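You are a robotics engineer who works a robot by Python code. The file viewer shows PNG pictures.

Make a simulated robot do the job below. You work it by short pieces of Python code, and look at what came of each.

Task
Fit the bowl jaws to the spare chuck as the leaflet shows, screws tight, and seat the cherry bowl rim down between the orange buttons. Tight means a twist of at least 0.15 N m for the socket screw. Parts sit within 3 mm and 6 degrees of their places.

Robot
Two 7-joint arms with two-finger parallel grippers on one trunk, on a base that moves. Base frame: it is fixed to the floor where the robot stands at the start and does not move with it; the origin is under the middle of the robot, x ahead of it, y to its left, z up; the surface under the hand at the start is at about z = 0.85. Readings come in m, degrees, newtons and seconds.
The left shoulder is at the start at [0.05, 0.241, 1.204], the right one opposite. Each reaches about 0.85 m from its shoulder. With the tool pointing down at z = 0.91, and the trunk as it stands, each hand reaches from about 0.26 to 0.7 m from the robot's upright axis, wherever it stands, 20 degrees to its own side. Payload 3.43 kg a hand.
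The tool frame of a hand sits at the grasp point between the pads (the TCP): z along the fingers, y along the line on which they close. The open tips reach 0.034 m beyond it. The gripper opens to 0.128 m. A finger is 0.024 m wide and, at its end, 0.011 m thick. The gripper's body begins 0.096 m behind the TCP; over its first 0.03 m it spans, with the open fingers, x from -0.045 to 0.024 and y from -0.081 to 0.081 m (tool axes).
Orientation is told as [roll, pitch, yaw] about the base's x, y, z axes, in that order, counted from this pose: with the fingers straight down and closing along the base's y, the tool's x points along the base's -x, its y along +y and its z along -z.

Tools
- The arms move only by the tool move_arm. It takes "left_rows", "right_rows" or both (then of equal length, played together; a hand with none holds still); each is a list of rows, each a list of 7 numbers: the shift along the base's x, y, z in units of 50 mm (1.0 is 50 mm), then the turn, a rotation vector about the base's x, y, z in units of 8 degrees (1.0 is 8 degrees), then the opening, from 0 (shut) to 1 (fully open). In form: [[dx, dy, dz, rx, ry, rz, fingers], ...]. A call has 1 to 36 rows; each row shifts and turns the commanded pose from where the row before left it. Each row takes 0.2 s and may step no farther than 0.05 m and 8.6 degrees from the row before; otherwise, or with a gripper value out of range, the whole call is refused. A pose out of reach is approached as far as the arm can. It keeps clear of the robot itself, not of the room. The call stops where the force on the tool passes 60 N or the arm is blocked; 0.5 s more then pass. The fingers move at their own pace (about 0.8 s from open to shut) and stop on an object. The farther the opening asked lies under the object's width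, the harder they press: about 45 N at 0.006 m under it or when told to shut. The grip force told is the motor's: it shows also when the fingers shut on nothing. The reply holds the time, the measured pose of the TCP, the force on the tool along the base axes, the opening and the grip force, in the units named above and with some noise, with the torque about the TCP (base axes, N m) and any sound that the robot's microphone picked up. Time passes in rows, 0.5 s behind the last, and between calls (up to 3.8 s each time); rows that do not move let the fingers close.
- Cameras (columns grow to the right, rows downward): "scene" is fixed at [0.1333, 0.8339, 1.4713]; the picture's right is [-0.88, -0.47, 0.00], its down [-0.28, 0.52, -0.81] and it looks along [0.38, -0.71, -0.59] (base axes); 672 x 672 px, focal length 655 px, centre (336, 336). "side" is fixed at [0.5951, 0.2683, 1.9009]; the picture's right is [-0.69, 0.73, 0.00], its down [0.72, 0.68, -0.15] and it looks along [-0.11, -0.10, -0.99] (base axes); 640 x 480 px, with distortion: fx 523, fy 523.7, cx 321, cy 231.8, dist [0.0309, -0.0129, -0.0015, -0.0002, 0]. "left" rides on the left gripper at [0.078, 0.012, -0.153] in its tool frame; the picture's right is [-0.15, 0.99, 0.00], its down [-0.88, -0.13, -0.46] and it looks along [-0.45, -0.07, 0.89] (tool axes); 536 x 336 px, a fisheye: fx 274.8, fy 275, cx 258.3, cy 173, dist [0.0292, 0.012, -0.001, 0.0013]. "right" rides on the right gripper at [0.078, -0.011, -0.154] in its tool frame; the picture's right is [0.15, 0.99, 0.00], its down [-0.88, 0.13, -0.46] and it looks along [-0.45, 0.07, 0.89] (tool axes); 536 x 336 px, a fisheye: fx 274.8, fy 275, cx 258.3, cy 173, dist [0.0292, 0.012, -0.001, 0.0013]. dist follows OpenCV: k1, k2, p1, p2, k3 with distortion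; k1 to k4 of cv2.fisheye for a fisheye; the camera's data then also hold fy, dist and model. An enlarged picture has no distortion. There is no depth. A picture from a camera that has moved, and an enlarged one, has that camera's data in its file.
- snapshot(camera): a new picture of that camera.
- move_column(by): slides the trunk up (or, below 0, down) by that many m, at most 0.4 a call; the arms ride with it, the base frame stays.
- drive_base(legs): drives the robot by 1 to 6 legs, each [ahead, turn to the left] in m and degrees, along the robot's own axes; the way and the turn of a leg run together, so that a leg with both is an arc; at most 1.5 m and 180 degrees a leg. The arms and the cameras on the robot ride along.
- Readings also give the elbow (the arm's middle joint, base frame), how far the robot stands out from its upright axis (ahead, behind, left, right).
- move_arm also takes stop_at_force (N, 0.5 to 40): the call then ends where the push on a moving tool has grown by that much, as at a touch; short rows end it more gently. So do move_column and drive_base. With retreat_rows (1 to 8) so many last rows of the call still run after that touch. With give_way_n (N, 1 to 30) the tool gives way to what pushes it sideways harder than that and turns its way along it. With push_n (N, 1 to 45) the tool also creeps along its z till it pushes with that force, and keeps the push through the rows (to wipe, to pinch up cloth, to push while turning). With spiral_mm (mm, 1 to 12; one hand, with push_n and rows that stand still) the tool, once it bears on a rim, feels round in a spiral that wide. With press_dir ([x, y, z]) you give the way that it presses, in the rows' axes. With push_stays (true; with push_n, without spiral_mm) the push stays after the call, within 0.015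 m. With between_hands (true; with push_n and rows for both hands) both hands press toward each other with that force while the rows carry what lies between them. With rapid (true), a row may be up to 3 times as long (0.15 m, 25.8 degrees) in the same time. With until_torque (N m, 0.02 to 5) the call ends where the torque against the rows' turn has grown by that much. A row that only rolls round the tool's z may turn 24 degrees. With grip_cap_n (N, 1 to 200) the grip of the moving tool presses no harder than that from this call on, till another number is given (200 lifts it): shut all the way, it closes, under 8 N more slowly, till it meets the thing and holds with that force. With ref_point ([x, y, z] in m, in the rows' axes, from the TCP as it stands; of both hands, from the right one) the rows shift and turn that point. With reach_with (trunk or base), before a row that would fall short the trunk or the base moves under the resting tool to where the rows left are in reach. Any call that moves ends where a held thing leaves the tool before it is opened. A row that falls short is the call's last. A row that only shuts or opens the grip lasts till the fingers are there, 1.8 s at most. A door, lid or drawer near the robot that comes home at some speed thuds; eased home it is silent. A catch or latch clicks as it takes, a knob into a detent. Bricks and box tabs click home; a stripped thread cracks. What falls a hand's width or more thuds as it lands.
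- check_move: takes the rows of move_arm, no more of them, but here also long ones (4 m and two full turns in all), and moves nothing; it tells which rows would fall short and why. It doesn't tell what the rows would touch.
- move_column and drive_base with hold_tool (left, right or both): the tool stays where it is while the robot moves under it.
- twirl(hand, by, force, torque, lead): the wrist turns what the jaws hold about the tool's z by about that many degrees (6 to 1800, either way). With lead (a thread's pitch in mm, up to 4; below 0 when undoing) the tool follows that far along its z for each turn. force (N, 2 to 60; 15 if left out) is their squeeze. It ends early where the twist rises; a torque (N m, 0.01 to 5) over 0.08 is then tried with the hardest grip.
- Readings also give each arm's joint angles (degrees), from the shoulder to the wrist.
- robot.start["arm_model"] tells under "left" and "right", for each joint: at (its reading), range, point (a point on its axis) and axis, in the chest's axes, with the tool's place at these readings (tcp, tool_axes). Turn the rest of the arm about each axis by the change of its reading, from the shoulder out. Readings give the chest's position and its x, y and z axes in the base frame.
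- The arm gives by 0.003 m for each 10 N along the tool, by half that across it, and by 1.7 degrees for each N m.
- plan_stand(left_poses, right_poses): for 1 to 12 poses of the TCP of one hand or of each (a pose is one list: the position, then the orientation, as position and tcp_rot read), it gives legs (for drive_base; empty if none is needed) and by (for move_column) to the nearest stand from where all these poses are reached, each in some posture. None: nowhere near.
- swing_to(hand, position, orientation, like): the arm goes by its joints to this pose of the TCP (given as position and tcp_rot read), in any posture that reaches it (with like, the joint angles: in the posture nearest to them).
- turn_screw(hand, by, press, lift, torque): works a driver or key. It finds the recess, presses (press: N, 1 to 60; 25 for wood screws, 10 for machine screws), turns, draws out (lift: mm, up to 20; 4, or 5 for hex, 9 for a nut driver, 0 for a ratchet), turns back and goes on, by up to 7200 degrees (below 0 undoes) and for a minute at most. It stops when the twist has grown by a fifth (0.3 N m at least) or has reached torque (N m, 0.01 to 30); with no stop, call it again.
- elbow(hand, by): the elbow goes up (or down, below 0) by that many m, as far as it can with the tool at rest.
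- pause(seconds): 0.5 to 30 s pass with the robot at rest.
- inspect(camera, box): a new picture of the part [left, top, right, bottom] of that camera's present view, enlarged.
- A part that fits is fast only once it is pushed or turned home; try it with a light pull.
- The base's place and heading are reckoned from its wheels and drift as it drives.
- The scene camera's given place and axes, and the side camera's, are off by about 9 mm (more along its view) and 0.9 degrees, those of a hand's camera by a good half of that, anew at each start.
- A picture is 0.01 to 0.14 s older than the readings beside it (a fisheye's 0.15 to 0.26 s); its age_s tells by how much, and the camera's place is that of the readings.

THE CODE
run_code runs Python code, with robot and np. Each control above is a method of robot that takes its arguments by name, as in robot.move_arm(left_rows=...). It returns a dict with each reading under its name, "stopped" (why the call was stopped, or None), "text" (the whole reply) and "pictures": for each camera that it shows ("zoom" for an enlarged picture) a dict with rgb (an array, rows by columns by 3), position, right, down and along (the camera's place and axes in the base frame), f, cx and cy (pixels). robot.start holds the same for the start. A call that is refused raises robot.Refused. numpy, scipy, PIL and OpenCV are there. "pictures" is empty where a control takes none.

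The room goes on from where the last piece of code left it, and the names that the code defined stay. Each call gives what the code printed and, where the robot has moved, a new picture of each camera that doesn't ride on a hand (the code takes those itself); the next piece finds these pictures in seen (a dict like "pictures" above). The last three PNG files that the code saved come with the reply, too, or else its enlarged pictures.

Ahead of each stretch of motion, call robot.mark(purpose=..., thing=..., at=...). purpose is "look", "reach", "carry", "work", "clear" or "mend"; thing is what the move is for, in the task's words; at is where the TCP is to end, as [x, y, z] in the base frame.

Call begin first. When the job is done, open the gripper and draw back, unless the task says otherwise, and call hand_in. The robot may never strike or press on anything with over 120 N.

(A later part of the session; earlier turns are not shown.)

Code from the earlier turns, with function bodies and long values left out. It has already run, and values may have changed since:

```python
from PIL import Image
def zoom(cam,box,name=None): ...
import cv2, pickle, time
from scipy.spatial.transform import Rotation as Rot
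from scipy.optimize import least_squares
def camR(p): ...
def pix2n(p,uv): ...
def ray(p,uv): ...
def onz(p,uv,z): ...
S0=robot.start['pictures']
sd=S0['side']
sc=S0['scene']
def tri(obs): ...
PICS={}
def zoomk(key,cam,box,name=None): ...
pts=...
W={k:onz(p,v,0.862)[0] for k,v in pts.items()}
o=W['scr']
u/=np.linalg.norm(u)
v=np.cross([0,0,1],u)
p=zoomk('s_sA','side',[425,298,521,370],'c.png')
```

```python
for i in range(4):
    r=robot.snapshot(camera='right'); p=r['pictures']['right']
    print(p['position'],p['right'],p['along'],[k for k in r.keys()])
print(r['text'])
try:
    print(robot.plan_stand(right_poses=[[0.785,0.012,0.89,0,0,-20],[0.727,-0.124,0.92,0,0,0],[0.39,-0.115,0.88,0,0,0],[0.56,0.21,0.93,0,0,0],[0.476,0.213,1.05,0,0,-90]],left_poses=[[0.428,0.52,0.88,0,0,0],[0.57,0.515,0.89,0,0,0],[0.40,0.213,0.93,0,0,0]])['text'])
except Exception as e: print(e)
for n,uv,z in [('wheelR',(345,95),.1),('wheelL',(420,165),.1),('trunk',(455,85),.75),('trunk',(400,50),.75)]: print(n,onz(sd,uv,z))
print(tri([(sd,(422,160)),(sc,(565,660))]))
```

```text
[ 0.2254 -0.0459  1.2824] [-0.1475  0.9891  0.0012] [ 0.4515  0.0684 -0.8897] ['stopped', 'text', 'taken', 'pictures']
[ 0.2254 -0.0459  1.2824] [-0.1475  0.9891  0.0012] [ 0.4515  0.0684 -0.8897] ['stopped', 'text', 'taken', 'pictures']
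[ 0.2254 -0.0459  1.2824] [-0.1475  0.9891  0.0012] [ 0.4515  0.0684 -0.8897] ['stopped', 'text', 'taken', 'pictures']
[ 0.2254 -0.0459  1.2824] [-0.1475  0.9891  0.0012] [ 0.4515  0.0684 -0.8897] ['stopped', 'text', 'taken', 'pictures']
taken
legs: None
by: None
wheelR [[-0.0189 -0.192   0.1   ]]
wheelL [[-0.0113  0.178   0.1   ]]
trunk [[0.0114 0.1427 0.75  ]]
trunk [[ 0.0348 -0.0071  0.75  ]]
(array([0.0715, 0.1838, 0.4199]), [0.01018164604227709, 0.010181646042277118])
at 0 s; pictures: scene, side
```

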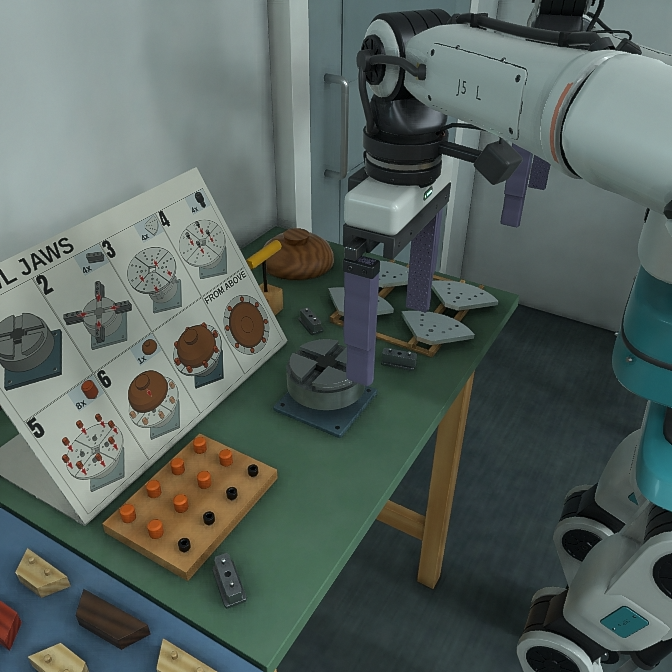

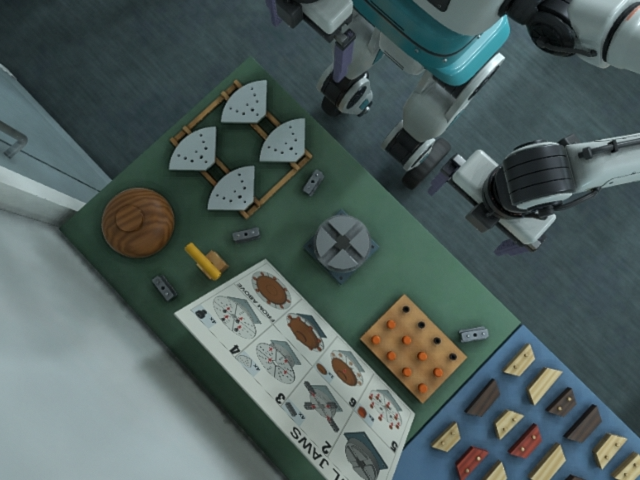

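```python
AM=robot.start['arm_model']
R0=np.diag([-1.,1,-1])
def rpy2R(rpy): return Rot.from_euler('xyz',rpy,degrees=True).as_matrix()@R0
def R2rpy(R): return Rot.from_matrix(R@R0.T).as_euler('xyz',degrees=True)
def rv(a,t):
    a=np.asarray(a,float);a=a/np.linalg.norm(a);K=np.array([[0,-a[2],a[1]],[a[2],0,-a[0]],[-a[1],a[0],0]])
    return np.eye(3)+np.sin(t)*K+(1-np.cos(t))*K@K
def fk(hand,q,full=False):
    m=AM[hand];R=np.eye(3);t=np.zeros(3);P=[];A=[]
    for i in range(7):
        p=np.array(m['point'][i]);a=np.array(m['axis'][i])
        P.append(R@p+t);A.append(R@a)
        Ri=rv(a,np.radians(q[i]-m['at'][i])); t=t+R@(p-Ri@p);R=R@Ri
    T=np.array(m['tool_axes']).T
    x=R@np.array(m['tcp'])+t;Rt=R@T
    return (x,Rt,np.array(P),np.array(A)) if full else (x,Rt)
def ik(hand,x,R,q0,it=60,center=0.0):
    q=np.array(q0,float);rg=np.array(AM[hand]['range']);mid=rg.mean(1);hw=(rg[:,1]-rg[:,0])/2
    for k in range(it):
        xc,Rc,P,A=fk(hand,q,True)
        e=np.r_[x-xc,0.3*Rot.from_matrix(R@Rc.T).as_rotvec()]
        J=np.vstack([np.cross(A,xc-P).T,0.3*A.T])
        Jp=J.T@np.linalg.inv(J@J.T+1e-4*np.eye(6))
        n=np.linalg.norm(e)
        if n>0.08:e*=0.08/n
        dq=Jp@e
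        if center and k<it-10:
            g=-((q-mid)/hw)**5
            dq+=(np.eye(7)-Jp@J)@g*center
        q=np.clip(q+np.degrees(dq),rg[:,0]+1,rg[:,1]-1)
        if n<1e-5 and not center:break
    xc,Rc=fk(hand,q)
    return q,np.linalg.norm(np.r_[x-xc,0.3*Rot.from_matrix(R@Rc.T).as_rotvec()])
def margin(hand,q):
    rg=np.array(AM[hand]['range']);return np.minimum(q-rg[:,0],rg[:,1]-q)
def inchest(stand,pos,rpy):
    Rb=rv([0,0,1],np.radians(stand[2]));c=np.array([stand[0],stand[1],stand[3]])
    return Rb.T@(np.array(pos)-c),Rb.T@rpy2R(rpy)
targets=[('right','D',[0.785,0.012,0.885],-15),('right','bowl',[0.727,-0.124,0.91],0),('right','key',[0.68,0.055,0.97],-90),('right','keyup',[0.68,0.055,1.06],-90),('right','p1',[0.395,-0.125,0.885],0),('right','p1up',[0.395,-0.125,0.97],0),('right','p1b',[0.395,-0.125,0.885],-180),('right','p2',[0.40,-0.013,0.885],0),('right','p2b',[0.40,-0.013,0.885],-180),
 ('right','ch+x',[0.56,0.21,0.93],0),('right','ch+y',[0.476,0.29,0.93],-90),('right','ch-x',[0.39,0.215,0.93],0),('right','keyscrew',[0.476,0.253,1.06],-90),('right','keyscrew',[0.516,0.213,1.06],-90),
 ('left','A',[0.428,0.52,0.88],-45),('left','btn',[0.57,0.515,0.89],0),('left','btn',[0.49,0.385,0.89],0),('left','ch-x',[0.40,0.213,0.93],0),('left','ch-y',[0.50,0.135,0.94],0),('left','ch+x',[0.55,0.18,0.94],0)]
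def evalstand(stand):
    out=[]
    for h,n,pos,yaw in targets:
        x,R=inchest(stand,pos,[0,0,yaw]);best=None
        q0=np.array(AM[h]['at'],float)
        seeds=[q0]
        if h=='right': seeds=[np.array([30,90,-30,100,-110,80,j]) for j in (-120,60)]
        for s in seeds:
            q,e=ik(h,x,R,s,center=0.3)
            sc_=margin(h,q).min()-e*1e4
            if best is None or sc_>best[0]:best=(sc_,q,e)
        out.append((h,n,round(best[2]*1e3,1),np.round(best[1]).astype(int).tolist(),round(margin(h,best[1]).min())))
    return out
for st in [(0.15,0.0,0,1.2),(0.13,0.025,20,1.2)]:
    print(st)
    for o in evalstand(st):print('  ',o)
```

```text
(0.15, 0.0, 0, 1.2)
   ('right', 'D', np.float64(118.5), [81, -22, -92, 3, -89, 82, -161], 1)
   ('right', 'bowl', np.float64(0.0), [88, 18, -97, 62, -88, 82, -136], 33)
   ('right', 'key', np.float64(0.0), [95, -6, -97, 53, -82, 86, -32], 17)
   ('right', 'keyup', np.float64(0.0), [105, -7, -98, 49, -72, 92, -34], 16)
   ('right', 'p1', np.float64(0.0), [84, 38, -105, 141, -108, 82, -75], 3)
   ('right', 'p1up', np.float64(7.4), [102, 38, -100, 143, -86, 81, -75], 1)
   ('right', 'p1b', np.float64(0.0), [82, 38, -103, 141, -108, 84, 105], 3)
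   ('right', 'p2', np.float64(0.0), [89, 12, -106, 126, -100, 77, -65], 18)
   ('right', 'p2b', np.float64(0.0), [88, 12, -105, 126, -101, 79, 115], 18)
   ('right', 'ch+x', np.float64(70.3), [87, -22, -94, 47, -90, 86, -104], 1)
   ('right', 'ch+y', np.float64(198.1), [87, -22, -94, 48, -90, 86, -2], 1)
   ('right', 'ch-x', np.float64(61.8), [89, -22, -96, 80, -90, 85, -72], 1)
   ('right', 'keyscrew', np.float64(119.9), [111, -22, -93, 53, -67, 89, -4], 1)
   ('right', 'keyscrew', np.float64(52.2), [110, -22, -94, 55, -68, 90, -9], 1)
   ('left', 'A', np.float64(0.0), [44, 105, -70, 113, 91, -63, -35], 31)
   ('left', 'btn', np.float64(0.0), [-46, 115, 15, 88, 111, -58, 5], 20)
   ('left', 'btn', np.float64(0.0), [-33, 112, 7, 122, 92, -57, 39], 22)
   ('left', 'ch-x', np.float64(51.0), [-47, 133, 34, 143, 88, -55, 88], 1)
   ('left', 'ch-y', np.float64(7.0), [-62, 146, 55, 125, 100, -62, 82], 1)
   ('left', 'ch+x', np.float64(0.0), [-58, 144, 46, 116, 105, -59, 66], 3)
(0.13, 0.025, 20, 1.2)
   ('right', 'D', np.float64(0.0), [84, 25, -94, 52, -91, 81, -118], 34)
   ('right', 'bowl', np.float64(0.0), [85, 55, -92, 86, -92, 83, -129], 32)
   ('right', 'key', np.float64(0.0), [97, 31, -99, 83, -83, 85, -18], 30)
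   ('right', 'keyup', np.float64(0.0), [109, 29, -102, 80, -73, 91, -21], 24)
   ('right', 'p1', np.float64(109.0), [52, 74, -79, 143, -118, 89, -78], 1)
   ('right', 'p1up', np.float64(126.5), [78, 77, -76, 143, -88, 93, -77], 1)
   ('right', 'p1b', np.float64(108.7), [49, 74, -77, 143, -119, 90, 102], 1)
   ('right', 'p2', np.float64(0.0), [83, 39, -105, 142, -108, 83, -54], 2)
   ('right', 'p2b', np.float64(0.0), [79, 39, -101, 142, -109, 86, 125], 2)
   ('right', 'ch+x', np.float64(0.0), [93, 5, -100, 79, -86, 81, -87], 28)
   ('right', 'ch+y', np.float64(0.0), [91, -11, -98, 70, -86, 82, 11], 12)
   ('right', 'ch-x', np.float64(0.0), [96, -4, -101, 100, -86, 78, -57], 19)
   ('right', 'keyscrew', np.float64(0.0), [112, -5, -98, 79, -67, 86, 11], 18)
   ('right', 'keyscrew', np.float64(0.0), [112, 4, -99, 83, -68, 86, 7], 27)
   ('left', 'A', np.float64(0.0), [-57, 131, 26, 99, 109, -51, -34], 9)
   ('left', 'btn', np.float64(94.5), [-65, 146, 37, 66, 127, -60, -1], 1)
   ('left', 'btn', np.float64(6.2), [-65, 146, 42, 101, 107, -54, 33], 1)
   ('left', 'ch-x', np.float64(69.7), [-65, 146, 62, 127, 95, -64, 75], 1)
   ('left', 'ch-y', np.float64(207.4), [-65, 146, 66, 107, 104, -64, 70], 1)
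   ('left', 'ch+x', np.float64(201.7), [-65, 146, 63, 97, 107, -65, 57], 1)
at 0 s; pictures: none, as the robot has not moved
```

```python
Z={}
for h in('left','right'):
    x,R,P,A=fk(h,np.zeros(7),True);Z[h]=(x,R,P,A)
    print(h,x,'\n',R,'\n',P,'\n',A)
```

```text
left [ 0.05    0.2412 -0.8461] 
 [[-1.      0.     -0.0001]
 [ 0.      1.      0.0003]
 [ 0.0001  0.0003 -1.    ]] 
 [[ 0.05    0.1767  0.    ]
 [ 0.05    0.2411  0.    ]
 [ 0.05    0.2411 -0.093 ]
 [ 0.0699  0.2411 -0.3101]
 [ 0.05    0.2411 -0.4061]
 [ 0.0499  0.2411 -0.6101]
 [ 0.0499  0.2411 -0.6651]] 
 [[ 0.     -1.      0.    ]
 [ 1.      0.     -0.0001]
 [ 0.0001 -0.      1.    ]
 [-0.     -1.     -0.0001]
 [ 0.0001 -0.0002  1.    ]
 [-0.0001 -1.     -0.0002]
 [ 0.0001 -0.0003  1.    ]]
right [ 0.05   -0.2411 -0.8459] 
 [[-1.      0.      0.0002]
 [ 0.      1.     -0.    ]
 [-0.0002 -0.     -1.    ]] 
 [[ 0.05   -0.1768  0.    ]
 [ 0.05   -0.2412  0.    ]
 [ 0.05   -0.2412 -0.093 ]
 [ 0.07   -0.2412 -0.3099]
 [ 0.05   -0.2411 -0.406 ]
 [ 0.05   -0.2411 -0.6099]
 [ 0.05   -0.2411 -0.6649]] 
 [[ 0.     -1.      0.    ]
 [-1.      0.     -0.    ]
 [-0.      0.0001 -1.    ]
 [ 0.0001 -1.     -0.0001]
 [ 0.0001  0.     -1.    ]
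 [ 0.     -1.     -0.    ]
 [ 0.0002 -0.     -1.    ]]
at 0 s; pictures: none, as the robot has not moved
```

```python
import warnings; warnings.filterwarnings('ignore')
PSI=np.radians(np.arange(0,360,5.))
def wrap(a): return (np.asarray(a)+180)%360-180
def aik(hand,x,R,psi=PSI):
    s=1 if hand=='left' else -1
    S=np.array([0.05,s*0.2411,0]);Wt=x-R[:,2]*0.236-S;d=np.linalg.norm(Wt)
    a=np.array([0.02,0,-0.31]);b=np.array([-0.02,0,-0.30]);la=np.linalg.norm(a);lb=np.linalg.norm(b)
    c=(d*d-la*la-lb*lb)/(2*la*lb)
    if abs(c)>1:return np.zeros((0,7))
    q4=np.arccos(c)+np.arctan2(.02,.31)+np.arctan2(.02,.30)
    R4=rv([0,-1,0],q4);W0=a+R4@b
    u=W0/d;v=Wt/d;ax=np.cross(u,v);Ra=rv(ax,np.arctan2(np.linalg.norm(ax),u@v))
    Rs=Rot.from_rotvec(psi[:,None]*v[None])*Rot.from_matrix(Ra)
    e=Rs.as_euler('YXZ',degrees=True)
    Rw=(Rs*Rot.from_matrix(R4)).inv()*Rot.from_matrix(R@R0.T)
    w=Rw.as_euler('ZYZ',degrees=True)
    out=[]
    for e_ in (e,np.c_[e[:,0]+180,180-e[:,1],e[:,2]+180]):
        for w_ in (w,np.c_[w[:,0]+180,-w[:,1],w[:,2]+180]):
            out.append(np.c_[wrap(-e_[:,0]),wrap(s*e_[:,1]),wrap(s*e_[:,2]),np.full(len(e),np.degrees(q4)),wrap(s*w_[:,0]),wrap(-w_[:,1]),wrap(s*w_[:,2])])
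    return np.vstack(out)
def bestq(hand,x,R,sign6=None,no7=False):
    Q=aik(hand,x,R)
    if sign6: Q=Q[Q[:,5]*sign6>0]
    if len(Q)==0:return None,-99
    m=margin(hand,Q)
    if no7:m=m[:,:6]
    m=m.min(1);i=m.argmax();return Q[i],m[i]
for h in('left','right'):
    x,R=fk(h,AM[h]['at']);Q=aik(h,x,R);i=np.abs(Q-AM[h]['at']).sum(1).argmin();print(Q[i])
def ev(stand,T,verbose=False):
    ms=[]
    for h,n,pos,yaw in T:
        x,R=inchest(stand,pos,[0,0,yaw]);q,m=bestq(h,x,R,1 if h=='right' else -1,no7=True)
        if q is not None and q[3]<30: m=min(m,q[3]-22)
        ms.append(m)
        if verbose:print('  ',h,n,None if q is None else np.round(q).astype(int),round(m))
    return ms
res=[]
T1=[t for t in targets if t[1] not in('p1b','p2b')]
for X in np.arange(0.08,0.21,0.02):
  for Y in (0,0.03,0.06,0.09,0.12):
    for H in (-10,0,10,20,30):
        ms=ev((X,Y,H,1.22),T1);res.append((min(ms),X,Y,H,T1[int(np.argmin(ms))][:2]))
res.sort(reverse=True)
for r_ in res[:15]:print(r_)
ev((*res[0][1:4],1.22),T1,True)
```

```text
[ -4.5857 120.7036  20.4936 119.8993 123.6683 -86.6334  35.7785]
[ 98.4362  16.3536 -66.1447 114.3661 -70.7998 109.9301 -76.8492]
(np.float64(-7.426298141344716), np.float64(0.12000000000000001), 0.06, 10, ('right', 'p1up'))
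(np.float64(-7.445861414617241), np.float64(0.08), 0.12, 20, ('right', 'p1up'))
(np.float64(-7.793798689393498), np.float64(0.08), 0.06, 20, ('right', 'p1up'))
(np.float64(-7.8581825763903055), np.float64(0.16000000000000003), 0.09, 0, ('right', 'p1up'))
(np.float64(-8.050561038255154), np.float64(0.1), 0, 20, ('right', 'p1up'))
(np.float64(-8.093110737539348), np.float64(0.08), 0.09, 20, ('right', 'p1up'))
(np.float64(-8.210205657116035), np.float64(0.16000000000000003), 0.12, 0, ('right', 'p1up'))
(np.float64(-8.29504656053706), np.float64(0.12000000000000001), 0.12, 10, ('right', 'p1up'))
(np.float64(-8.334812328390655), np.float64(0.12000000000000001), 0.09, 10, ('right', 'p1up'))
(np.float64(-8.870221276831728), np.float64(0.2), 0.12, -10, ('left', 'ch-x'))
(np.float64(-9.25327638149983), np.float64(0.14), 0.03, 10, ('right', 'p1up'))
(np.float64(-9.708489639865235), np.float64(0.16000000000000003), 0, 10, ('right', 'p1up'))
(np.float64(-10.317824154958885), np.float64(0.1), 0.03, 20, ('right', 'p1up'))
(np.float64(-10.318827389336576), np.float64(0.18000000000000002), 0.06, 0, ('right', 'p1up'))
(np.float64(-11.224593371008694), np.float64(0.14), 0.06, 10, ('right', 'p1up'))
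   right D [  85   -1 -129   16  -53   76 -141] -6
   right bowl [  91   38 -106   70  -84   76 -139] 39
   right key [  99   18 -107   71  -77   79  -29] 36
   right keyup [ 113   16 -115   69  -62   82  -33] 32
   right p1 [ 114   53 -146  147 -114   58  -77] -3
   right p1up [ 144   50 -152  151  -87   55  -87] -7
   right p2 [ 113   20 -137  136 -102   48  -58] 8
   right ch+x [ 81  -2 -89  72 -99  89 -96] 21
   right ch+y [ 82 -17 -91  66 -98  88   4] 6
   right ch-x [  77   -6  -90   99 -102   93  -66] 17
   right keyscrew [102 -10 -89  77 -78  92   6] 13
   right keyscrew [101  -2 -90  80 -79  92   2] 21
   left A [ 51  77 -65 110  78 -80 -23] 34
   left btn [  89   52 -107   78   93  -73   15] 40
   left btn [  84   56 -100  110   81  -77   46] 34
   left ch-x [ 68  34 -81 130  74 -99  83] 14
   left ch-y [  94   15 -103  103   92  -78   77] 37
   left ch+x [  96   18 -105   95   94  -76   65] 39
at 0 s; pictures: none, as the robot has not moved
```

```python
p=zoomk('s_wall','side',[0,120,300,345],'a.png')
p=zoomk('c_wall','scene',[220,130,380,290],'b.png')
p=zoomk('c_hand','scene',[310,100,600,390],'c.png')
```

```text
at 0 s; pictures: a.png, b.png, c.png
```

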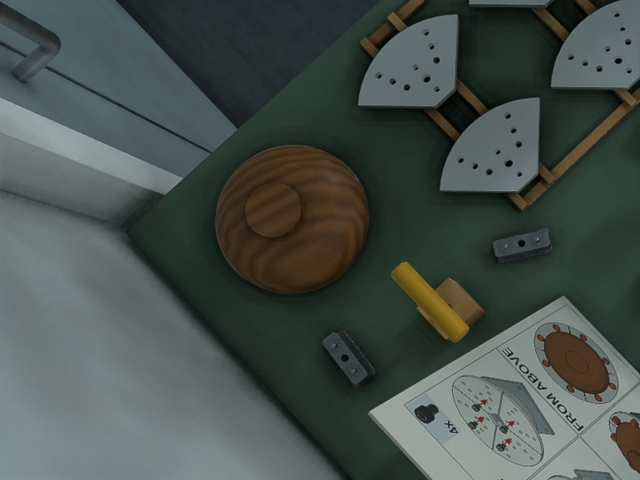

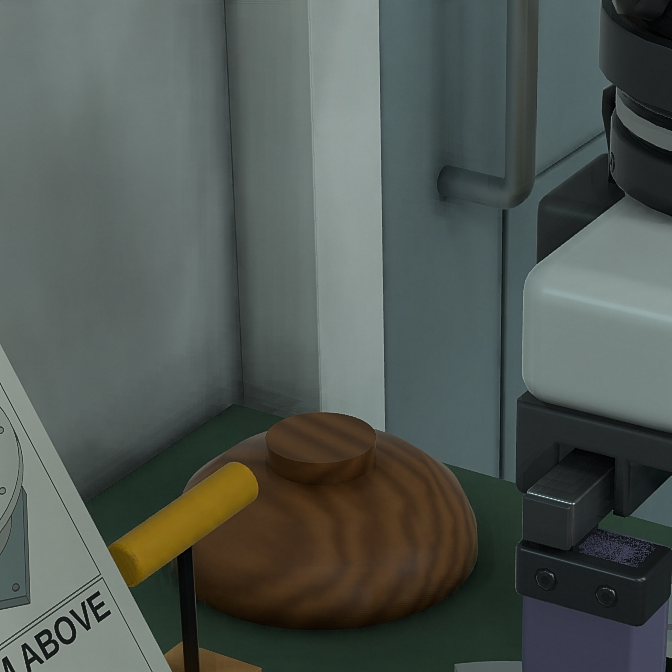

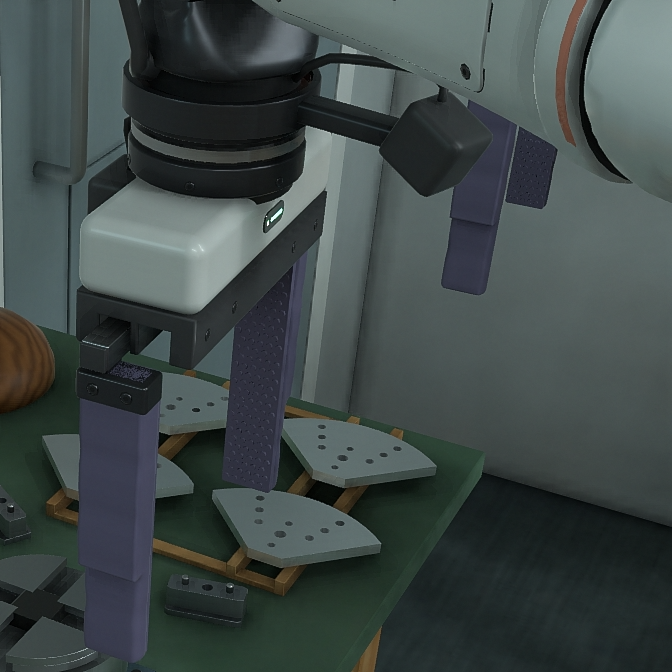

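```python
def vline(obs):
    A=[];b=[]
    for p,uv in obs:
        d=ray(p,uv)[0];n=np.array([-d[1],d[0]]);n/=np.linalg.norm(n);A.append(n);b.append(n@p['position'][:2])
    return np.linalg.lstsq(np.array(A),np.array(b),rcond=None)[0]
print('wall corner',vline([(PICS['s_wall'],(5,192)),(PICS['s_wall'],(100,222)),(PICS['c_wall'],(226,0)),(PICS['c_wall'],(242,380))]))
print('table corner',tri([(PICS['s_wall'],(126,230)),(PICS['c_wall'],(234,404))]))
print('table back edge',onz(PICS['s_wall'],[(126,230),(350,479)],0.835))
p=zoomk('s_lf','side',[410,130,560,270],'a.png')
p=zoomk('s_rf','side',[260,0,380,90],'b.png')
p=zoomk('c_lf','scene',[335,285,447,397],'c.png')
```

```text
wall corner [ 0.8433 -0.2345]
table corner (array([ 0.8479, -0.2361,  0.8272]), [0.0032829743484872062, 0.0032829743484871477])
table back edge [[ 0.8435 -0.2345  0.835 ]
 [ 0.8594  0.0913  0.835 ]]
at 0 s; pictures: a.png, b.png, c.png
```

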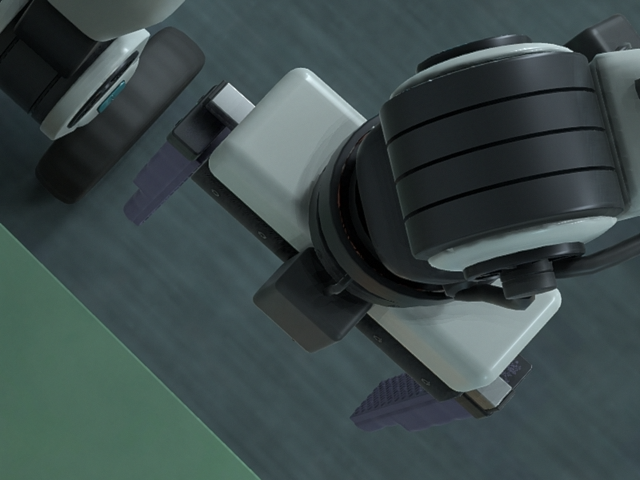

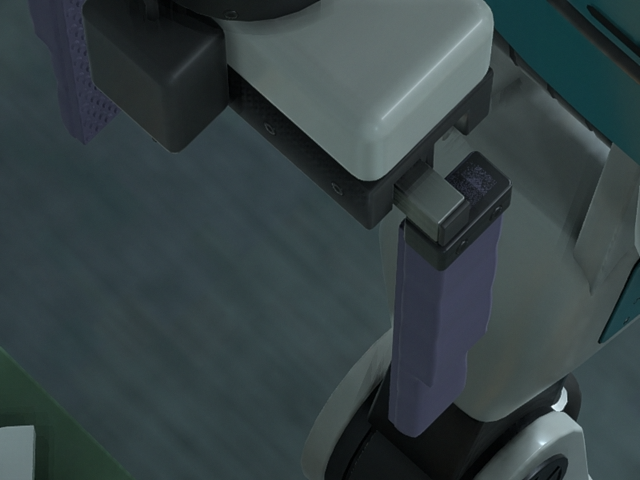

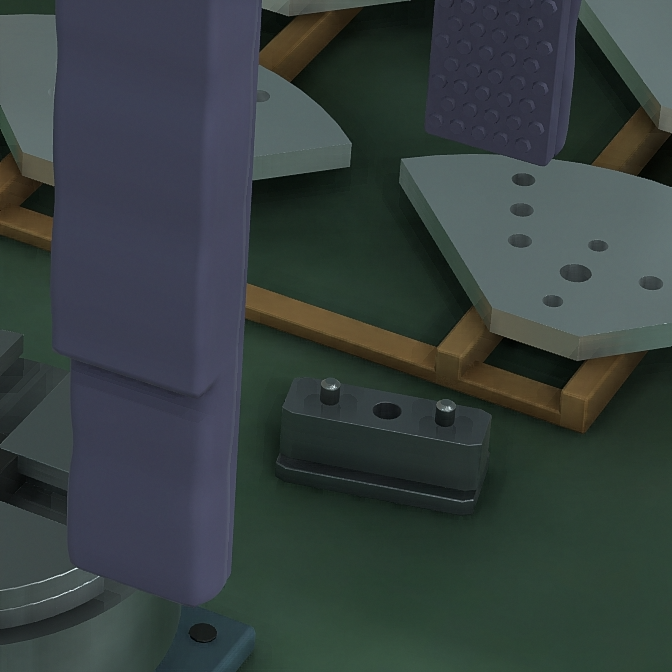

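```python
p=zoomk('c_ch','scene',[268,325,380,437],'a.png')
p=zoomk('l_blk','left',[275,105,395,225],'b.png')
p=zoomk('c_blk','scene',[150,430,270,550],'c.png')
```

```text
at 0 s; pictures: a.png, b.png, c.png
```

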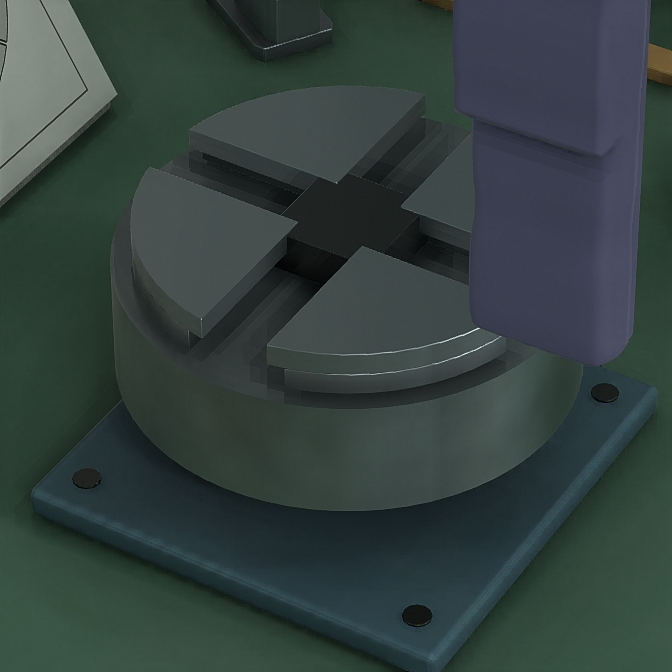

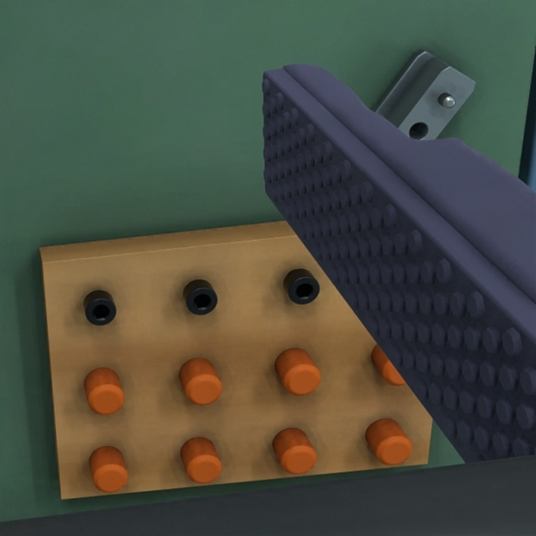

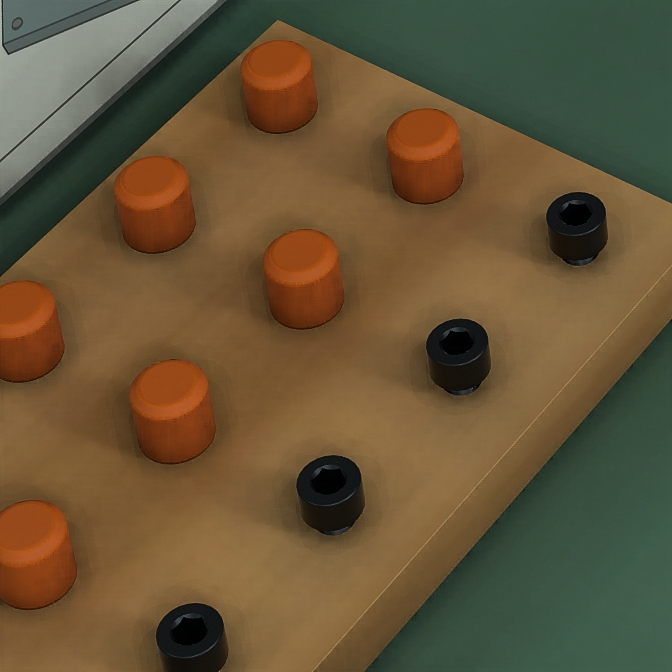

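```python
p=zoomk('s_CD','side',[140,215,268,311],'a.png')
p=zoomk('s_blk','side',[355,290,475,380],'b.png')
p=zoomk('c_C','scene',[235,228,347,340],'c.png')
```

```text
at 0 s; pictures: a.png, b.png, c.png
```

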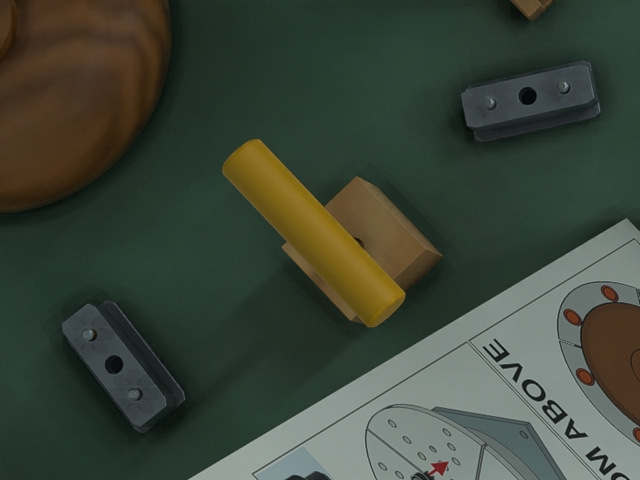

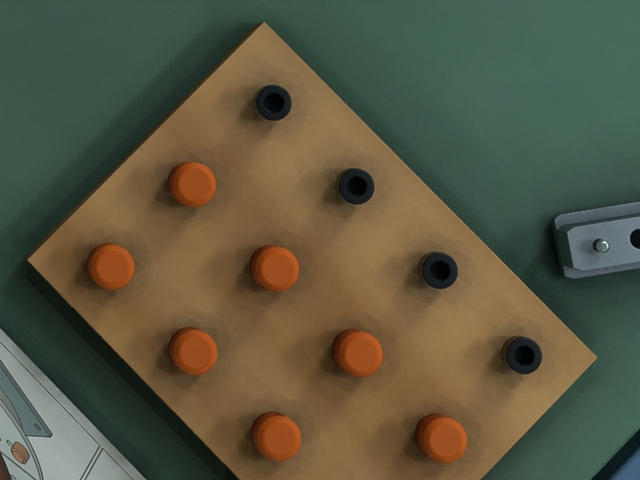

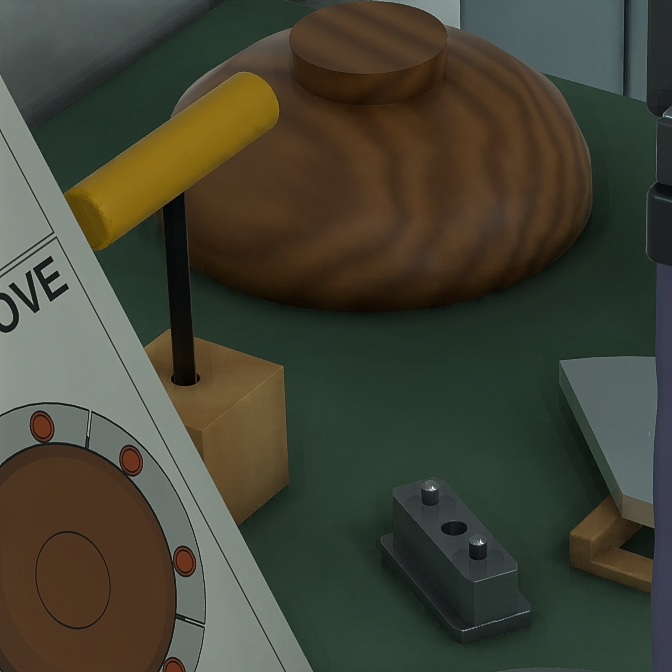

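```python
p=zoomk('l_f','left',[130,90,390,220],'a.png')
p=zoomk('r_f','right',[140,90,400,220],'b.png')
p=zoomk('c_rf','scene',[470,130,582,242],'c.png')
```

```text
at 0 s; pictures: a.png, b.png, c.png
```

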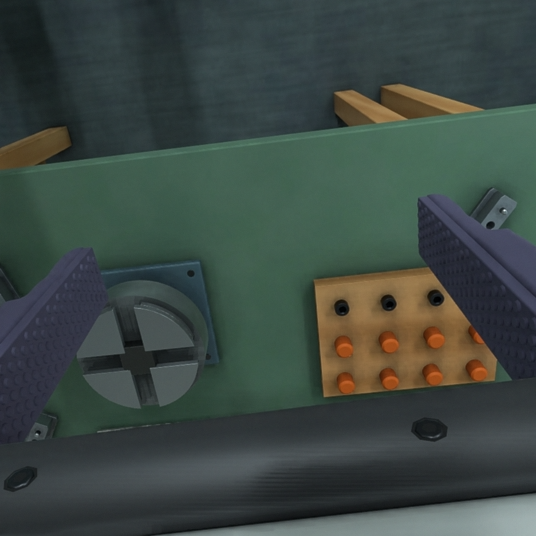

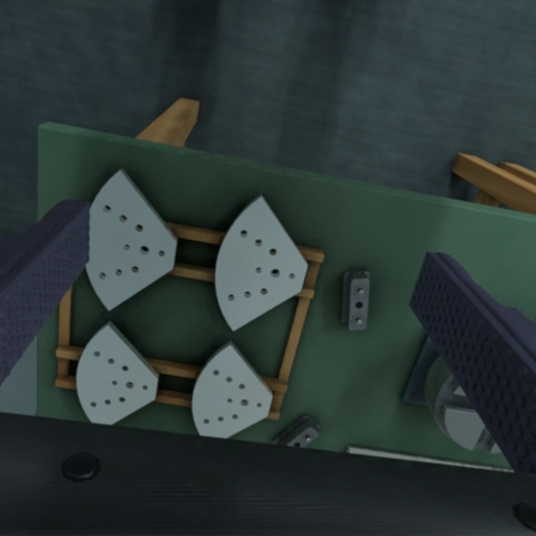

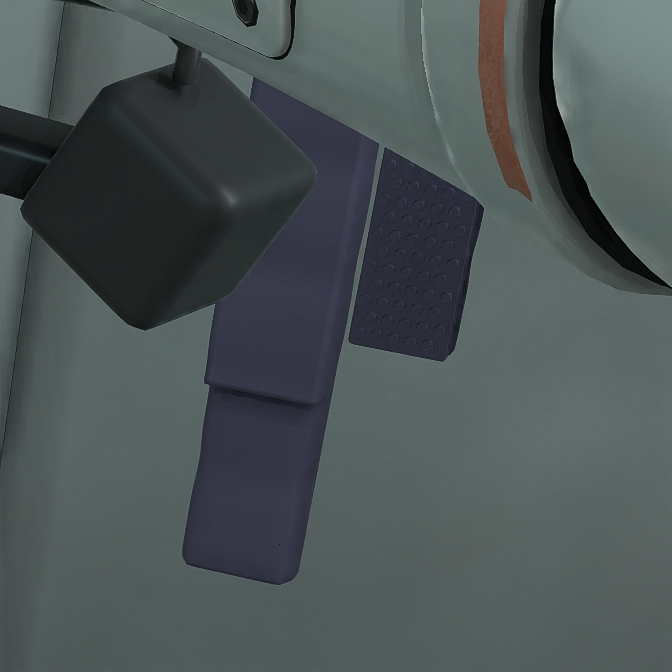

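```python
for k,p in PICS.items(): p.setdefault('epoch',0)
# nominal mounts from start
MOUNT={}
for h in('left','right'):
    p=S0[h];x=np.array(AM[h]['tcp'])+np.array(robot.start['chest position']);R=np.array(AM[h]['tool_axes']).T
    U,_,Vt=np.linalg.svd(R);R=U@Vt
    print(h,R.T@(p['position']-x),R.T@(p['position']-robot.start[h+'_position']));print(R.T@camR(p))
    MOUNT[h]=(R.T@(p['position']-0.5*(x+robot.start[h+'_position'])),R.T@camR(p))
def toolpose(p):
    t,Rm=MOUNT[p['cam']];R=camR(p)@Rm.T
    return np.array(p['position'])-R@t,R
HP0={h:toolpose(dict(S0[h],cam=h)) for h in('left','right')}
OBS=[]
def add(k,**kw):
    for n,uv in kw.items():OBS.append((k,n,uv))
add('s_ch',Imm=(305,206),Oxmm=(405,107),Oymm=(205,107),Imp=(348,249),Oxmp=(449,151),Oymp=(446,351),Ipp=(305,291),Oypp=(405,392),Oxpp=(204,392),Ipm=(261,247),Oxpm=(164,348),Oypm=(163,148),Kmp=(504,278))
add('c_ch',Imp=(362,246),Ipp=(298,222),Ipm=(339,183),Imm=(401,206),Oymp=(267,347),Oypp=(201,319),Oxpp=(151,167),Oxpm=(189,130),Oypm=(425,93),Kmp=(417,615))
add('l_ch',Imm=(214,317),Oxmm=(185,190),Imp=(272,312),Oxmp=(240,190),Oymp=(409,299),Ipp=(286,360),Oypp=(419,347),Oxpp=(314,469),Ipm=(229,366),Oxpm=(260,474),Oypm=(97,379),Kmp=(401,94))
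add('s_blk',S1=(273,102),S2=(356,186),S3=(439,270),S4=(523,355),B11=(195,184),B12=(277,268),B13=(360,353),B21=(113,267),B22=(196,351))
add('c_blk',S1=(577,211),S2=(458,339),S3=(330,477),S4=(191,627),B11=(423,129),B12=(302,252),B13=(169,384),B21=(277,61),B22=(152,177))
add('l_blk',S1=(100,312),S2=(202,301),S3=(304,290),B11=(106,398),B12=(203,388),B13=(302,378),B21=(110,476),B22=(205,467),Ah=(418,130),Ap2=(448,100))
add('s_pl2',P2pi=(391,289),P2s=(358,258),P2po=(326,224),P2b1=(354,119),P2b2=(371,161),P2b3=(387,203),P2b4=(216,248),P2b5=(259,266),P2b6=(301,284),P2c1=(447,67),P2c2=(157,338),Bh=(497,469),Bp1=(522,428))
add('c_lf',P2pi=(553,300),P2s=(575,273),P2po=(598,245),P2b4=(523,179),P2b5=(521,210),P2b6=(520,241),P2b3=(651,283),P2c2=(401,159),Bh=(387,410),Bp2=(330,384),Bp1=(446,405))
add('r_pl',P2pi=(379,221),P2s=(352,215),P2po=(325,211),P2b1=(301,152),P2b2=(325,167),P2b3=(348,181),P2b4=(281,255),P2b5=(307,250),P2b6=(333,245),P2c1=(329,93),P2c2=(285,309),Bh=(486,267),Bp1=(488,244),Bp2=(486,292),Cp2=(404,480))
add('s_CD',Ch=(528,95),Cp1=(489,103),Cp2=(564,87))
add('c_C',Ch=(454,528),Cp1=(430,485),Cp2=(478,540))
add('c_sA',Ah=(334,323),Ap1=(307,237),Ap2=(356,374),S4=(72,131))
add('s_sA',Ah=(334,245),Ap1=(286,254),Ap2=(387,238),S4=(189,391))
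def tip(sx,sy,gap=0.128): return np.array([sx*0.0115,sy*gap/2,0.0335])
FOBS=[('l_f','left',tip(1,-1),(93,248)),('l_f','left',tip(-1,-1),(108,298)),('l_blk','left',tip(1,1),(263,72)),('l_blk','left',tip(-1,1),(265,194)),
('r_f','right',tip(1,-1),(88,203)),('r_f','right',tip(-1,-1),(86,258)),('r_f','right',tip(1,1),(426,252)),('r_f','right',tip(-1,1),(409,304)),
('c_lf','left',tip(-1,-1),(426,131)),('c_lf','left',tip(1,-1),(548,166)),('c_rf','right',tip(-1,-1),(349,343)),('c_rf','right',tip(1,-1),(445,361)),
('s_lf','left',tip(-1,1),(350,420)),('s_lf','left',tip(-1,-1),(137,226))]
CAMS=['scene','side','left','right']
def campose(p,C):
    d=C[p['cam']];R=camR(p);return np.array(p['position'])+R@d[:3],R@Rot.from_rotvec(d[3:]).as_matrix()
def proj(p,X,C):
    o,R=campose(p,C);Y=(np.atleast_2d(X)-o)@R
    return np.c_[p['f']*Y[:,0]/Y[:,2]+p['cx'],p.get('fy',p['f'])*Y[:,1]/Y[:,2]+p['cy']],Y[:,2]
names=sorted({n for _,n,_ in OBS})
X0={n:tri([(PICS[k],uv) for k,m,uv in OBS if m==n])[0] for n in names}
def unpack(v):
    return {c:v[6*i:6*i+6] for i,c in enumerate(CAMS)},{n:v[24+3*i:27+3*i] for i,n in enumerate(names)}
def resid(v):
    C,X=unpack(v);r=[]
    for k,n,uv in OBS: r.append((proj(PICS[k],X[n],C)[0][0]-uv)/1.0)
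    for k,h,t,uv in FOBS:
        x,R=HP0[h];q,z=proj(PICS[k],x+R@t,C);r.append((q[0]-uv)*z[0]/PICS[k]['f']/0.0008)
    for c in CAMS:
        s=1 if c in('scene','side') else .55
        r.append(C[c][:3]/(np.array([.005,.005,.008])*s));r.append(C[c][3:]/np.radians(.55*s))
    zs=np.array([X[n][2] for n in names if n[0] in'IO']);r.append((zs-zs.mean())/0.0002)
    zs=np.array([X[n][2] for n in ('Ah','Bh','Ch')]);r.append((zs-zs.mean())/0.0002)
    return np.concatenate(r)
sol=least_squares(resid,np.r_[np.zeros(24),np.concatenate([X0[n] for n in names])],x_scale=0.001,loss='soft_l1')
C,X=unpack(sol.x)
for c in CAMS:print(c,C[c][:3]*1e3,np.degrees(C[c][3:]))
r=resid(sol.x);print('rms',np.sqrt((r[:2*len(OBS)]**2).mean()),'finger',r[2*len(OBS):2*len(OBS)+2*len(FOBS)].round(1))
for i,(k,n,uv) in enumerate(OBS):
    if np.abs(r[2*i:2*i+2]).max()>1.8:print('big',k,n,r[2*i:2*i+2])
for n in names:print(n,X[n])
```

```text
left [ 0.0775  0.0108 -0.1529] [ 0.0765  0.0106 -0.1525]
[[-0.1459 -0.8806 -0.4509]
 [ 0.9893 -0.1298 -0.0667]
 [ 0.0002 -0.4558  0.8901]]
right [ 0.0783 -0.0117 -0.1543] [ 0.0768 -0.0118 -0.1543]
[[ 0.1477 -0.8798 -0.4518]
 [ 0.989   0.1308  0.0687]
 [-0.0013 -0.4569  0.8895]]
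scene [-3.5107 -4.2872 -2.0689] [ 0.4156  0.1539 -0.6472]
side [-0.9647  0.5038 -2.2906] [-0.1687  0.2059 -0.2362]
left [ 2.9406  5.7588 -3.5244] [-0.1423  0.0642  0.629 ]
right [-6.5239  2.2642  5.9254] [-0.3186  0.1314  0.1326]
rms 0.7609079182338161 finger [ 0.2 -0.   1.2  0.5  0.   0.2  0.1 -0.3 -0.   0.2  0.6  1.5 -0.6 -0.5 -1.  -0.2 -0.2 -0.1 -0.8 -0.1  1.1 -0.5  0.6 -0.2 -0.9 -1.7  1.   0.4]
big s_ch Oxmm [7.4478 0.4482]
big c_ch Oymp [-0.4551 -2.8143]
big l_ch Oxmm [-2.193   1.0601]
big r_pl Bp1 [0.8158 1.8482]
big r_pl Cp2 [0.447  1.8257]
Ah [0.4262 0.5239 0.8704]
Ap1 [0.4384 0.5144 0.8749]
Ap2 [0.4147 0.5326 0.875 ]
B11 [0.5238 0.3921 0.8815]
B12 [0.5254 0.4335 0.8811]
B13 [0.5271 0.4753 0.881 ]
B21 [0.5656 0.3905 0.8809]
B22 [0.567  0.4322 0.8815]
Bh [0.423  0.0862 0.8705]
Bp1 [0.4085 0.0832 0.8754]
Bp2 [0.4378 0.0891 0.8754]
Ch [0.5924 0.0639 0.8704]
Cp1 [0.605  0.0556 0.8755]
Cp2 [0.5801 0.0724 0.8752]
Imm [0.469  0.2093 0.9252]
Imp [0.4697 0.2265 0.9252]
Ipm [0.486  0.2085 0.9251]
Ipp [0.4867 0.226  0.9252]
Kmp [0.435  0.2639 0.8589]
Oxmm [0.4273 0.2121 0.9251]
Oxmp [0.4294 0.2281 0.9252]
Oxpm [0.5262 0.2079 0.9253]
Oxpp [0.5269 0.2246 0.9252]
Oymm [0.4679 0.1693 0.9252]
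Oymp [0.4715 0.2666 0.9251]
Oypm [0.4847 0.1687 0.9252]
Oypp [0.4883 0.266  0.9252]
P2b1 [ 0.3716 -0.0262  0.8712]
P2b2 [ 0.3779 -0.0125  0.8714]
P2b3 [0.3842 0.0007 0.8706]
P2b4 [ 0.4326 -0.0283  0.871 ]
P2b5 [ 0.4274 -0.0143  0.8707]
P2b6 [ 0.4223 -0.0007  0.8705]
P2c1 [ 0.3386 -0.0167  0.8713]
P2c2 [ 0.4664 -0.0213  0.8707]
P2pi [0.4039 0.0215 0.8712]
P2po [ 0.4028 -0.0084  0.8711]
P2s [0.4035 0.0065 0.8707]
S1 [0.4825 0.3933 0.8782]
S2 [0.4839 0.4352 0.8784]
S3 [0.4855 0.4769 0.8784]
S4 [0.487  0.5186 0.8783]
at 0 s; pictures: none, as the robot has not moved
```

```python
def cray(p,uv,C_=None):
    o,R=campose(p,C_ or C);n=pix2n(p,uv);d=np.c_[n,np.ones(len(n))]@R.T
    return o,d/np.linalg.norm(d,axis=1)[:,None]
def conz(p,uv,z):
    o,d=cray(p,uv);return o+d*((z-o[2])/d[:,2])[:,None]
def conpl(p,uv,x0,n):
    o,d=cray(p,uv);return o+d*(((x0-o)@n)/(d@n))[:,None]
def ctri(obs):
    A=np.zeros((3,3));b=np.zeros(3);L=[]
    for p,uv in obs:
        o,d=cray(p,uv);d=d[0];P=np.eye(3)-np.outer(d,d);A+=P;b+=P@o;L.append((o,d))
    x=np.linalg.solve(A,b);return x,[round(float(np.linalg.norm(np.cross(x-o,d)))*1e3,2) for o,d in L]
u=X['Ap2']-X['Ap1'];u[2]=0;u/=np.linalg.norm(u);v=np.cross([0,0,1],u);o=X['Ah'];B=np.c_[u,v,[0,0,1]]
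print('top',(conz(PICS['c_sA'],[(342,458),(415,432),(326,443),(416,418),(256,235),(262,219),(332,197),(343,205)],o[2])-o)@B*1e3)
print('top side',(conz(PICS['s_sA'],[(244,237),(253,229),(404,206),(417,211),(425,253),(415,262),(262,285),(251,280)],o[2])-o)@B*1e3)
print('end',(conpl(PICS['c_sA'],[(342,458),(415,432),(348,505),(421,480),(328,517),(443,474),(331,533),(444,489)],o+u*0.026,u)-o)@B*1e3)
I=np.array([X[n] for n in('Imm','Imp','Ipm','Ipp')]);oc=I.mean(0)
ux=(X['Oxpp']+X['Oxpm']-2*oc);uy=X['Oypp']+X['Oymp']-X['Oypm']-X['Oymm']
print('chuck',oc,np.degrees(np.arctan2(ux[1],ux[0])),np.degrees(np.arctan2(uy[1],uy[0]))-90)
a=np.radians(-2.2);Bc=rv([0,0,1],a)
for n in names:
    if n[0] in 'IO':print(n,(X[n]-oc)@Bc*1e3)
print('slot end',(conpl(PICS['c_ch'],[(201,319),(201,337),(188,331),(189,346),(267,347),(268,367),(285,372),(285,388)],oc+Bc[:,1]*0.0485,Bc[:,1])-oc)@Bc*1e3)
print('body',np.linalg.norm((conz(PICS['s_ch'],[(111,250),(494,250),(303,66),(303,437)],0.913)-oc)[:,:2],axis=1))
print('block',(conz(PICS['s_ch'],[(249,262),(289,302),(319,196),(358,234),(322,305),(360,266)],0.925)-oc)@Bc*1e3)
print('D',conz(PICS['s_CD'],[(113,364)],0.8704),conz(PICS['s_CD'],[(89,334),(134,395)],0.8753))
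print('wall',conz(PICS['s_wall'],[(126,230),(350,479)],0.845))
print('white body',conz(PICS['s_lf'],[(208,172),(300,66),(470,394),(564,300)],1.1233+0.13))
print('rail',conz(PICS['s_lf'],[(190,180),(440,403)],1.1233+0.096))
```

```text
top [[ 25.7439  -6.2538   0.    ]
 [ 26.0293   6.5259   0.    ]
 [ 21.9362  -7.9308   0.    ]
 [ 23.5505   7.4828   0.    ]
 [-22.7724  -7.6547   0.    ]
 [-25.5776  -5.7689   0.    ]
 [-25.0104   7.0121   0.    ]
 [-22.5889   8.3379   0.    ]]
top side [[-25.3487   6.4423   0.    ]
 [-22.3195   8.2805   0.    ]
 [ 22.4248   7.9084   0.    ]
 [ 25.8819   5.9151   0.    ]
 [ 25.7816  -6.2239   0.    ]
 [ 22.3946  -8.2905   0.    ]
 [-22.8239  -7.8112   0.    ]
 [-25.7052  -5.917    0.    ]]
end [[ 26.      -6.2955   0.3945]
 [ 26.       6.5316  -0.0452]
 [ 26.      -6.4472 -13.4477]
 [ 26.       6.5134 -14.2756]
 [ 26.     -10.097  -14.6855]
 [ 26.      10.424  -14.9682]
 [ 26.     -10.0039 -19.5813]
 [ 26.      10.282  -19.4049]]
chuck [0.4779 0.2176 0.9252] -1.544874941796621 -2.1468268669566584
Imm [-8.513  -8.6107 -0.0033]
Imp [-8.4636  8.5956  0.0382]
Ipm [ 8.4591 -8.7202 -0.0576]
Ipp [8.5175 8.7352 0.0228]
Oxmm [-50.2878  -7.3876  -0.0935]
Oxmp [-48.8288   8.6322   0.0245]
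Oxpm [48.6357 -7.777   0.0716]
Oxpp [48.6697  8.8896  0.0348]
Oymm [ -8.0914 -48.6019  -0.003 ]
Oymp [-8.2101 48.7091 -0.1188]
Oypm [  8.6653 -48.5973   0.0522]
Oypp [ 8.6033 48.8125 -0.0192]
slot end [[  8.9493  48.5     -0.5124]
 [  9.0735  48.5     -5.7038]
 [ 12.4883  48.5     -5.4584]
 [ 12.3355  48.5     -9.7025]
 [ -8.1839  48.5     -1.0776]
 [ -8.3745  48.5     -6.6917]
 [-12.7667  48.5     -6.1909]
 [-12.7255  48.5    -10.7921]]
body [0.0549 0.0547 0.0545 0.0525]
block [[ 13.9934  -8.2344  -0.1954]
 [ 13.8641   7.7413  -0.1954]
 [-13.4022  -7.8371  -0.1954]
 [-13.6865   7.5802  -0.1954]
 [  7.7912  14.8395  -0.1954]
 [ -7.6806  14.4489  -0.1954]]
D [[0.7798 0.0208 0.8704]] [[0.7773 0.0068 0.8753]
 [0.7817 0.0365 0.8753]]
wall [[ 0.8434 -0.2235  0.845 ]
 [ 0.8583  0.0989  0.845 ]]
white body [[0.3639 0.2809 1.2533]
 [0.3098 0.2789 1.2533]
 [0.3601 0.405  1.2533]
 [0.3098 0.4075 1.2533]]
rail [[0.359  0.2786 1.2193]
 [0.3584 0.4061 1.2193]]
at 0 s; pictures: none, as the robot has not moved
```

```python
cx,cy=0.4779,0.2176
TF=[('right','bowl',[0.727,-0.115,0.93],-90),('right','bowlup',[0.727,-0.115,1.0],-90),('right','key',[0.68,0.06,0.97],-90),('right','keyup',[0.68,0.06,1.04],-90),
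('right','p1',[0.398,-0.118,0.895],0),('right','p1up',[0.40,-0.115,0.93],0),('right','p2',[0.403,-0.007,0.895],0),
('right','pl+x',[cx+.053,cy,0.97],-90),('right','pl+y',[cx,cy+.053,0.97],-180),('right','pl-x',[cx-.053,cy,0.97],-90),('right','pl+yup',[cx,cy+.053,1.02],-180),
('right','ks+y',[cx,cy+.04,1.08],-90),('right','ks+x',[cx+.04,cy,1.08],-90),('right','ks-x',[cx-.04,cy,1.08],-90),
('left','btn',[0.57,0.515,0.9],0),('left','btnup',[0.57,0.515,0.97],0),('left','scr',[0.483,0.393,0.9],0),('left','b-x',[cx-.075,cy-.03,0.98],0),('left','b-y',[cx-.03,cy-.075,0.98],0),('left','b+x',[cx+.075,cy-.03,0.98],0)]
res=[]
for X_ in np.arange(0.04,0.17,0.02):
  for Y in (0,0.02,0.04,0.06,0.08,0.1):
    for H in (0,5,10,15,20,25):
        ms=ev((X_,Y,H,1.204),TF);res.append((round(min(ms),1),round(X_,2),Y,H,TF[int(np.argmin(ms))][:2]))
res.sort(reverse=True)
for r_ in res[:14]:print(r_)
ev((*res[0][1:4],1.204),TF,True)
```

```text
(np.float64(9.7), np.float64(0.04), 0.08, 10, ('right', 'p1up'))
(np.float64(9.4), np.float64(0.06), 0.1, 5, ('right', 'p1up'))
(np.float64(9.3), np.float64(0.04), 0.1, 10, ('right', 'p1up'))
(np.float64(7.9), np.float64(0.04), 0.06, 10, ('right', 'pl+yup'))
(np.float64(6.9), np.float64(0.04), 0.04, 15, ('right', 'p1up'))
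(np.float64(6.3), np.float64(0.06), 0.06, 10, ('right', 'p1up'))
(np.float64(6.0), np.float64(0.06), 0.08, 5, ('right', 'pl+yup'))
(np.float64(6.0), np.float64(0.04), 0.06, 15, ('right', 'p1up'))
(np.float64(5.8), np.float64(0.08), 0.08, 5, ('right', 'p1up'))
(np.float64(5.6), np.float64(0.06), 0.08, 10, ('right', 'p1up'))
(np.float64(5.4), np.float64(0.04), 0.08, 15, ('right', 'p1up'))
(np.float64(5.3), np.float64(0.08), 0.1, 5, ('right', 'p1up'))
(np.float64(5.2), np.float64(0.06), 0.1, 10, ('right', 'p1up'))
(np.float64(5.2), np.float64(0.04), 0.1, 15, ('right', 'p1up'))
   right bowl [  93   21 -116   31  -67   80  -72] 29
   right bowlup [ 100   21 -117   32  -65   86  -72] 29
   right key [  96    8 -107   40  -74   84  -50] 31
   right keyup [ 105    5 -116   37  -62   88  -53] 27
   right p1 [ 115   61 -135  133  -97   65 -100] 11
   right p1up [ 122   61 -135  134  -90   68 -102] 10
   right p2 [ 107   37 -124  125  -93   63  -85] 19
   right pl+x [ 91  -2 -91  63 -89  90 -16] 21
   right pl+y [ 91 -10 -91  62 -89  90  82] 13
   right pl-x [ 91   1 -91  87 -89  89   6] 24
   right pl+yup [ 96 -10 -88  61 -85  94  81] 13
   right ks+y [105  -9 -90  61 -76  95 -10] 14
   right ks+x [107  -2 -94  62 -73  94 -16] 21
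   right ks-x [109   1 -93  81 -71  91   0] 24
   left btn [  91   36 -109   55  101  -76    8] 38
   left btnup [  99   36 -110   57  104  -83    8] 32
   left scr [  91   44 -103   94   90  -77   40] 38
   left b-x [ 104   21 -103  110  100  -79   76] 34
   left b-y [ 103   11 -103   95  102  -79   72] 34
   left b+x [ 100    8 -105   69  104  -82   49] 31
at 0 s; pictures: none, as the robot has not moved
```

```python
p=zoomk('c_tr','scene',[420,230,672,672],'a.png')
p=zoomk('s_tr','side',[300,0,560,195],'b.png')
o,d=cray(PICS['c_tr'],[(0,0)])
for uv in [(614,350),(636,430),(553,510),(520,640)]:
    o,d=cray(dict(sc,cam='scene'),[uv]);print(uv,[(o+d[0]*((y-o[1])/d[0,1])).round(3) for y in (0.1,0,-0.1)])
print(conz(dict(sd,cam='side'),[(255,57),(521,324)],0.8505))
```

```text
(614, 350) [array([0.136, 0.1  , 0.992]), array([0.136, 0.   , 0.926]), array([ 0.136, -0.1  ,  0.86 ])]
(636, 430) [array([0.081, 0.1  , 0.881]), array([0.074, 0.   , 0.8  ]), array([ 0.066, -0.1  ,  0.719])]
(553, 510) [array([0.149, 0.1  , 0.682]), array([0.15 , 0.   , 0.574]), array([ 0.152, -0.1  ,  0.466])]
(520, 640) [array([0.136, 0.1  , 0.326]), array([0.136, 0.   , 0.17 ]), array([ 0.136, -0.1  ,  0.013])]
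[[ 0.3089 -0.1924  0.8505]
 [ 0.3444  0.5805  0.8505]]
at 0 s; pictures: a.png, b.png
```

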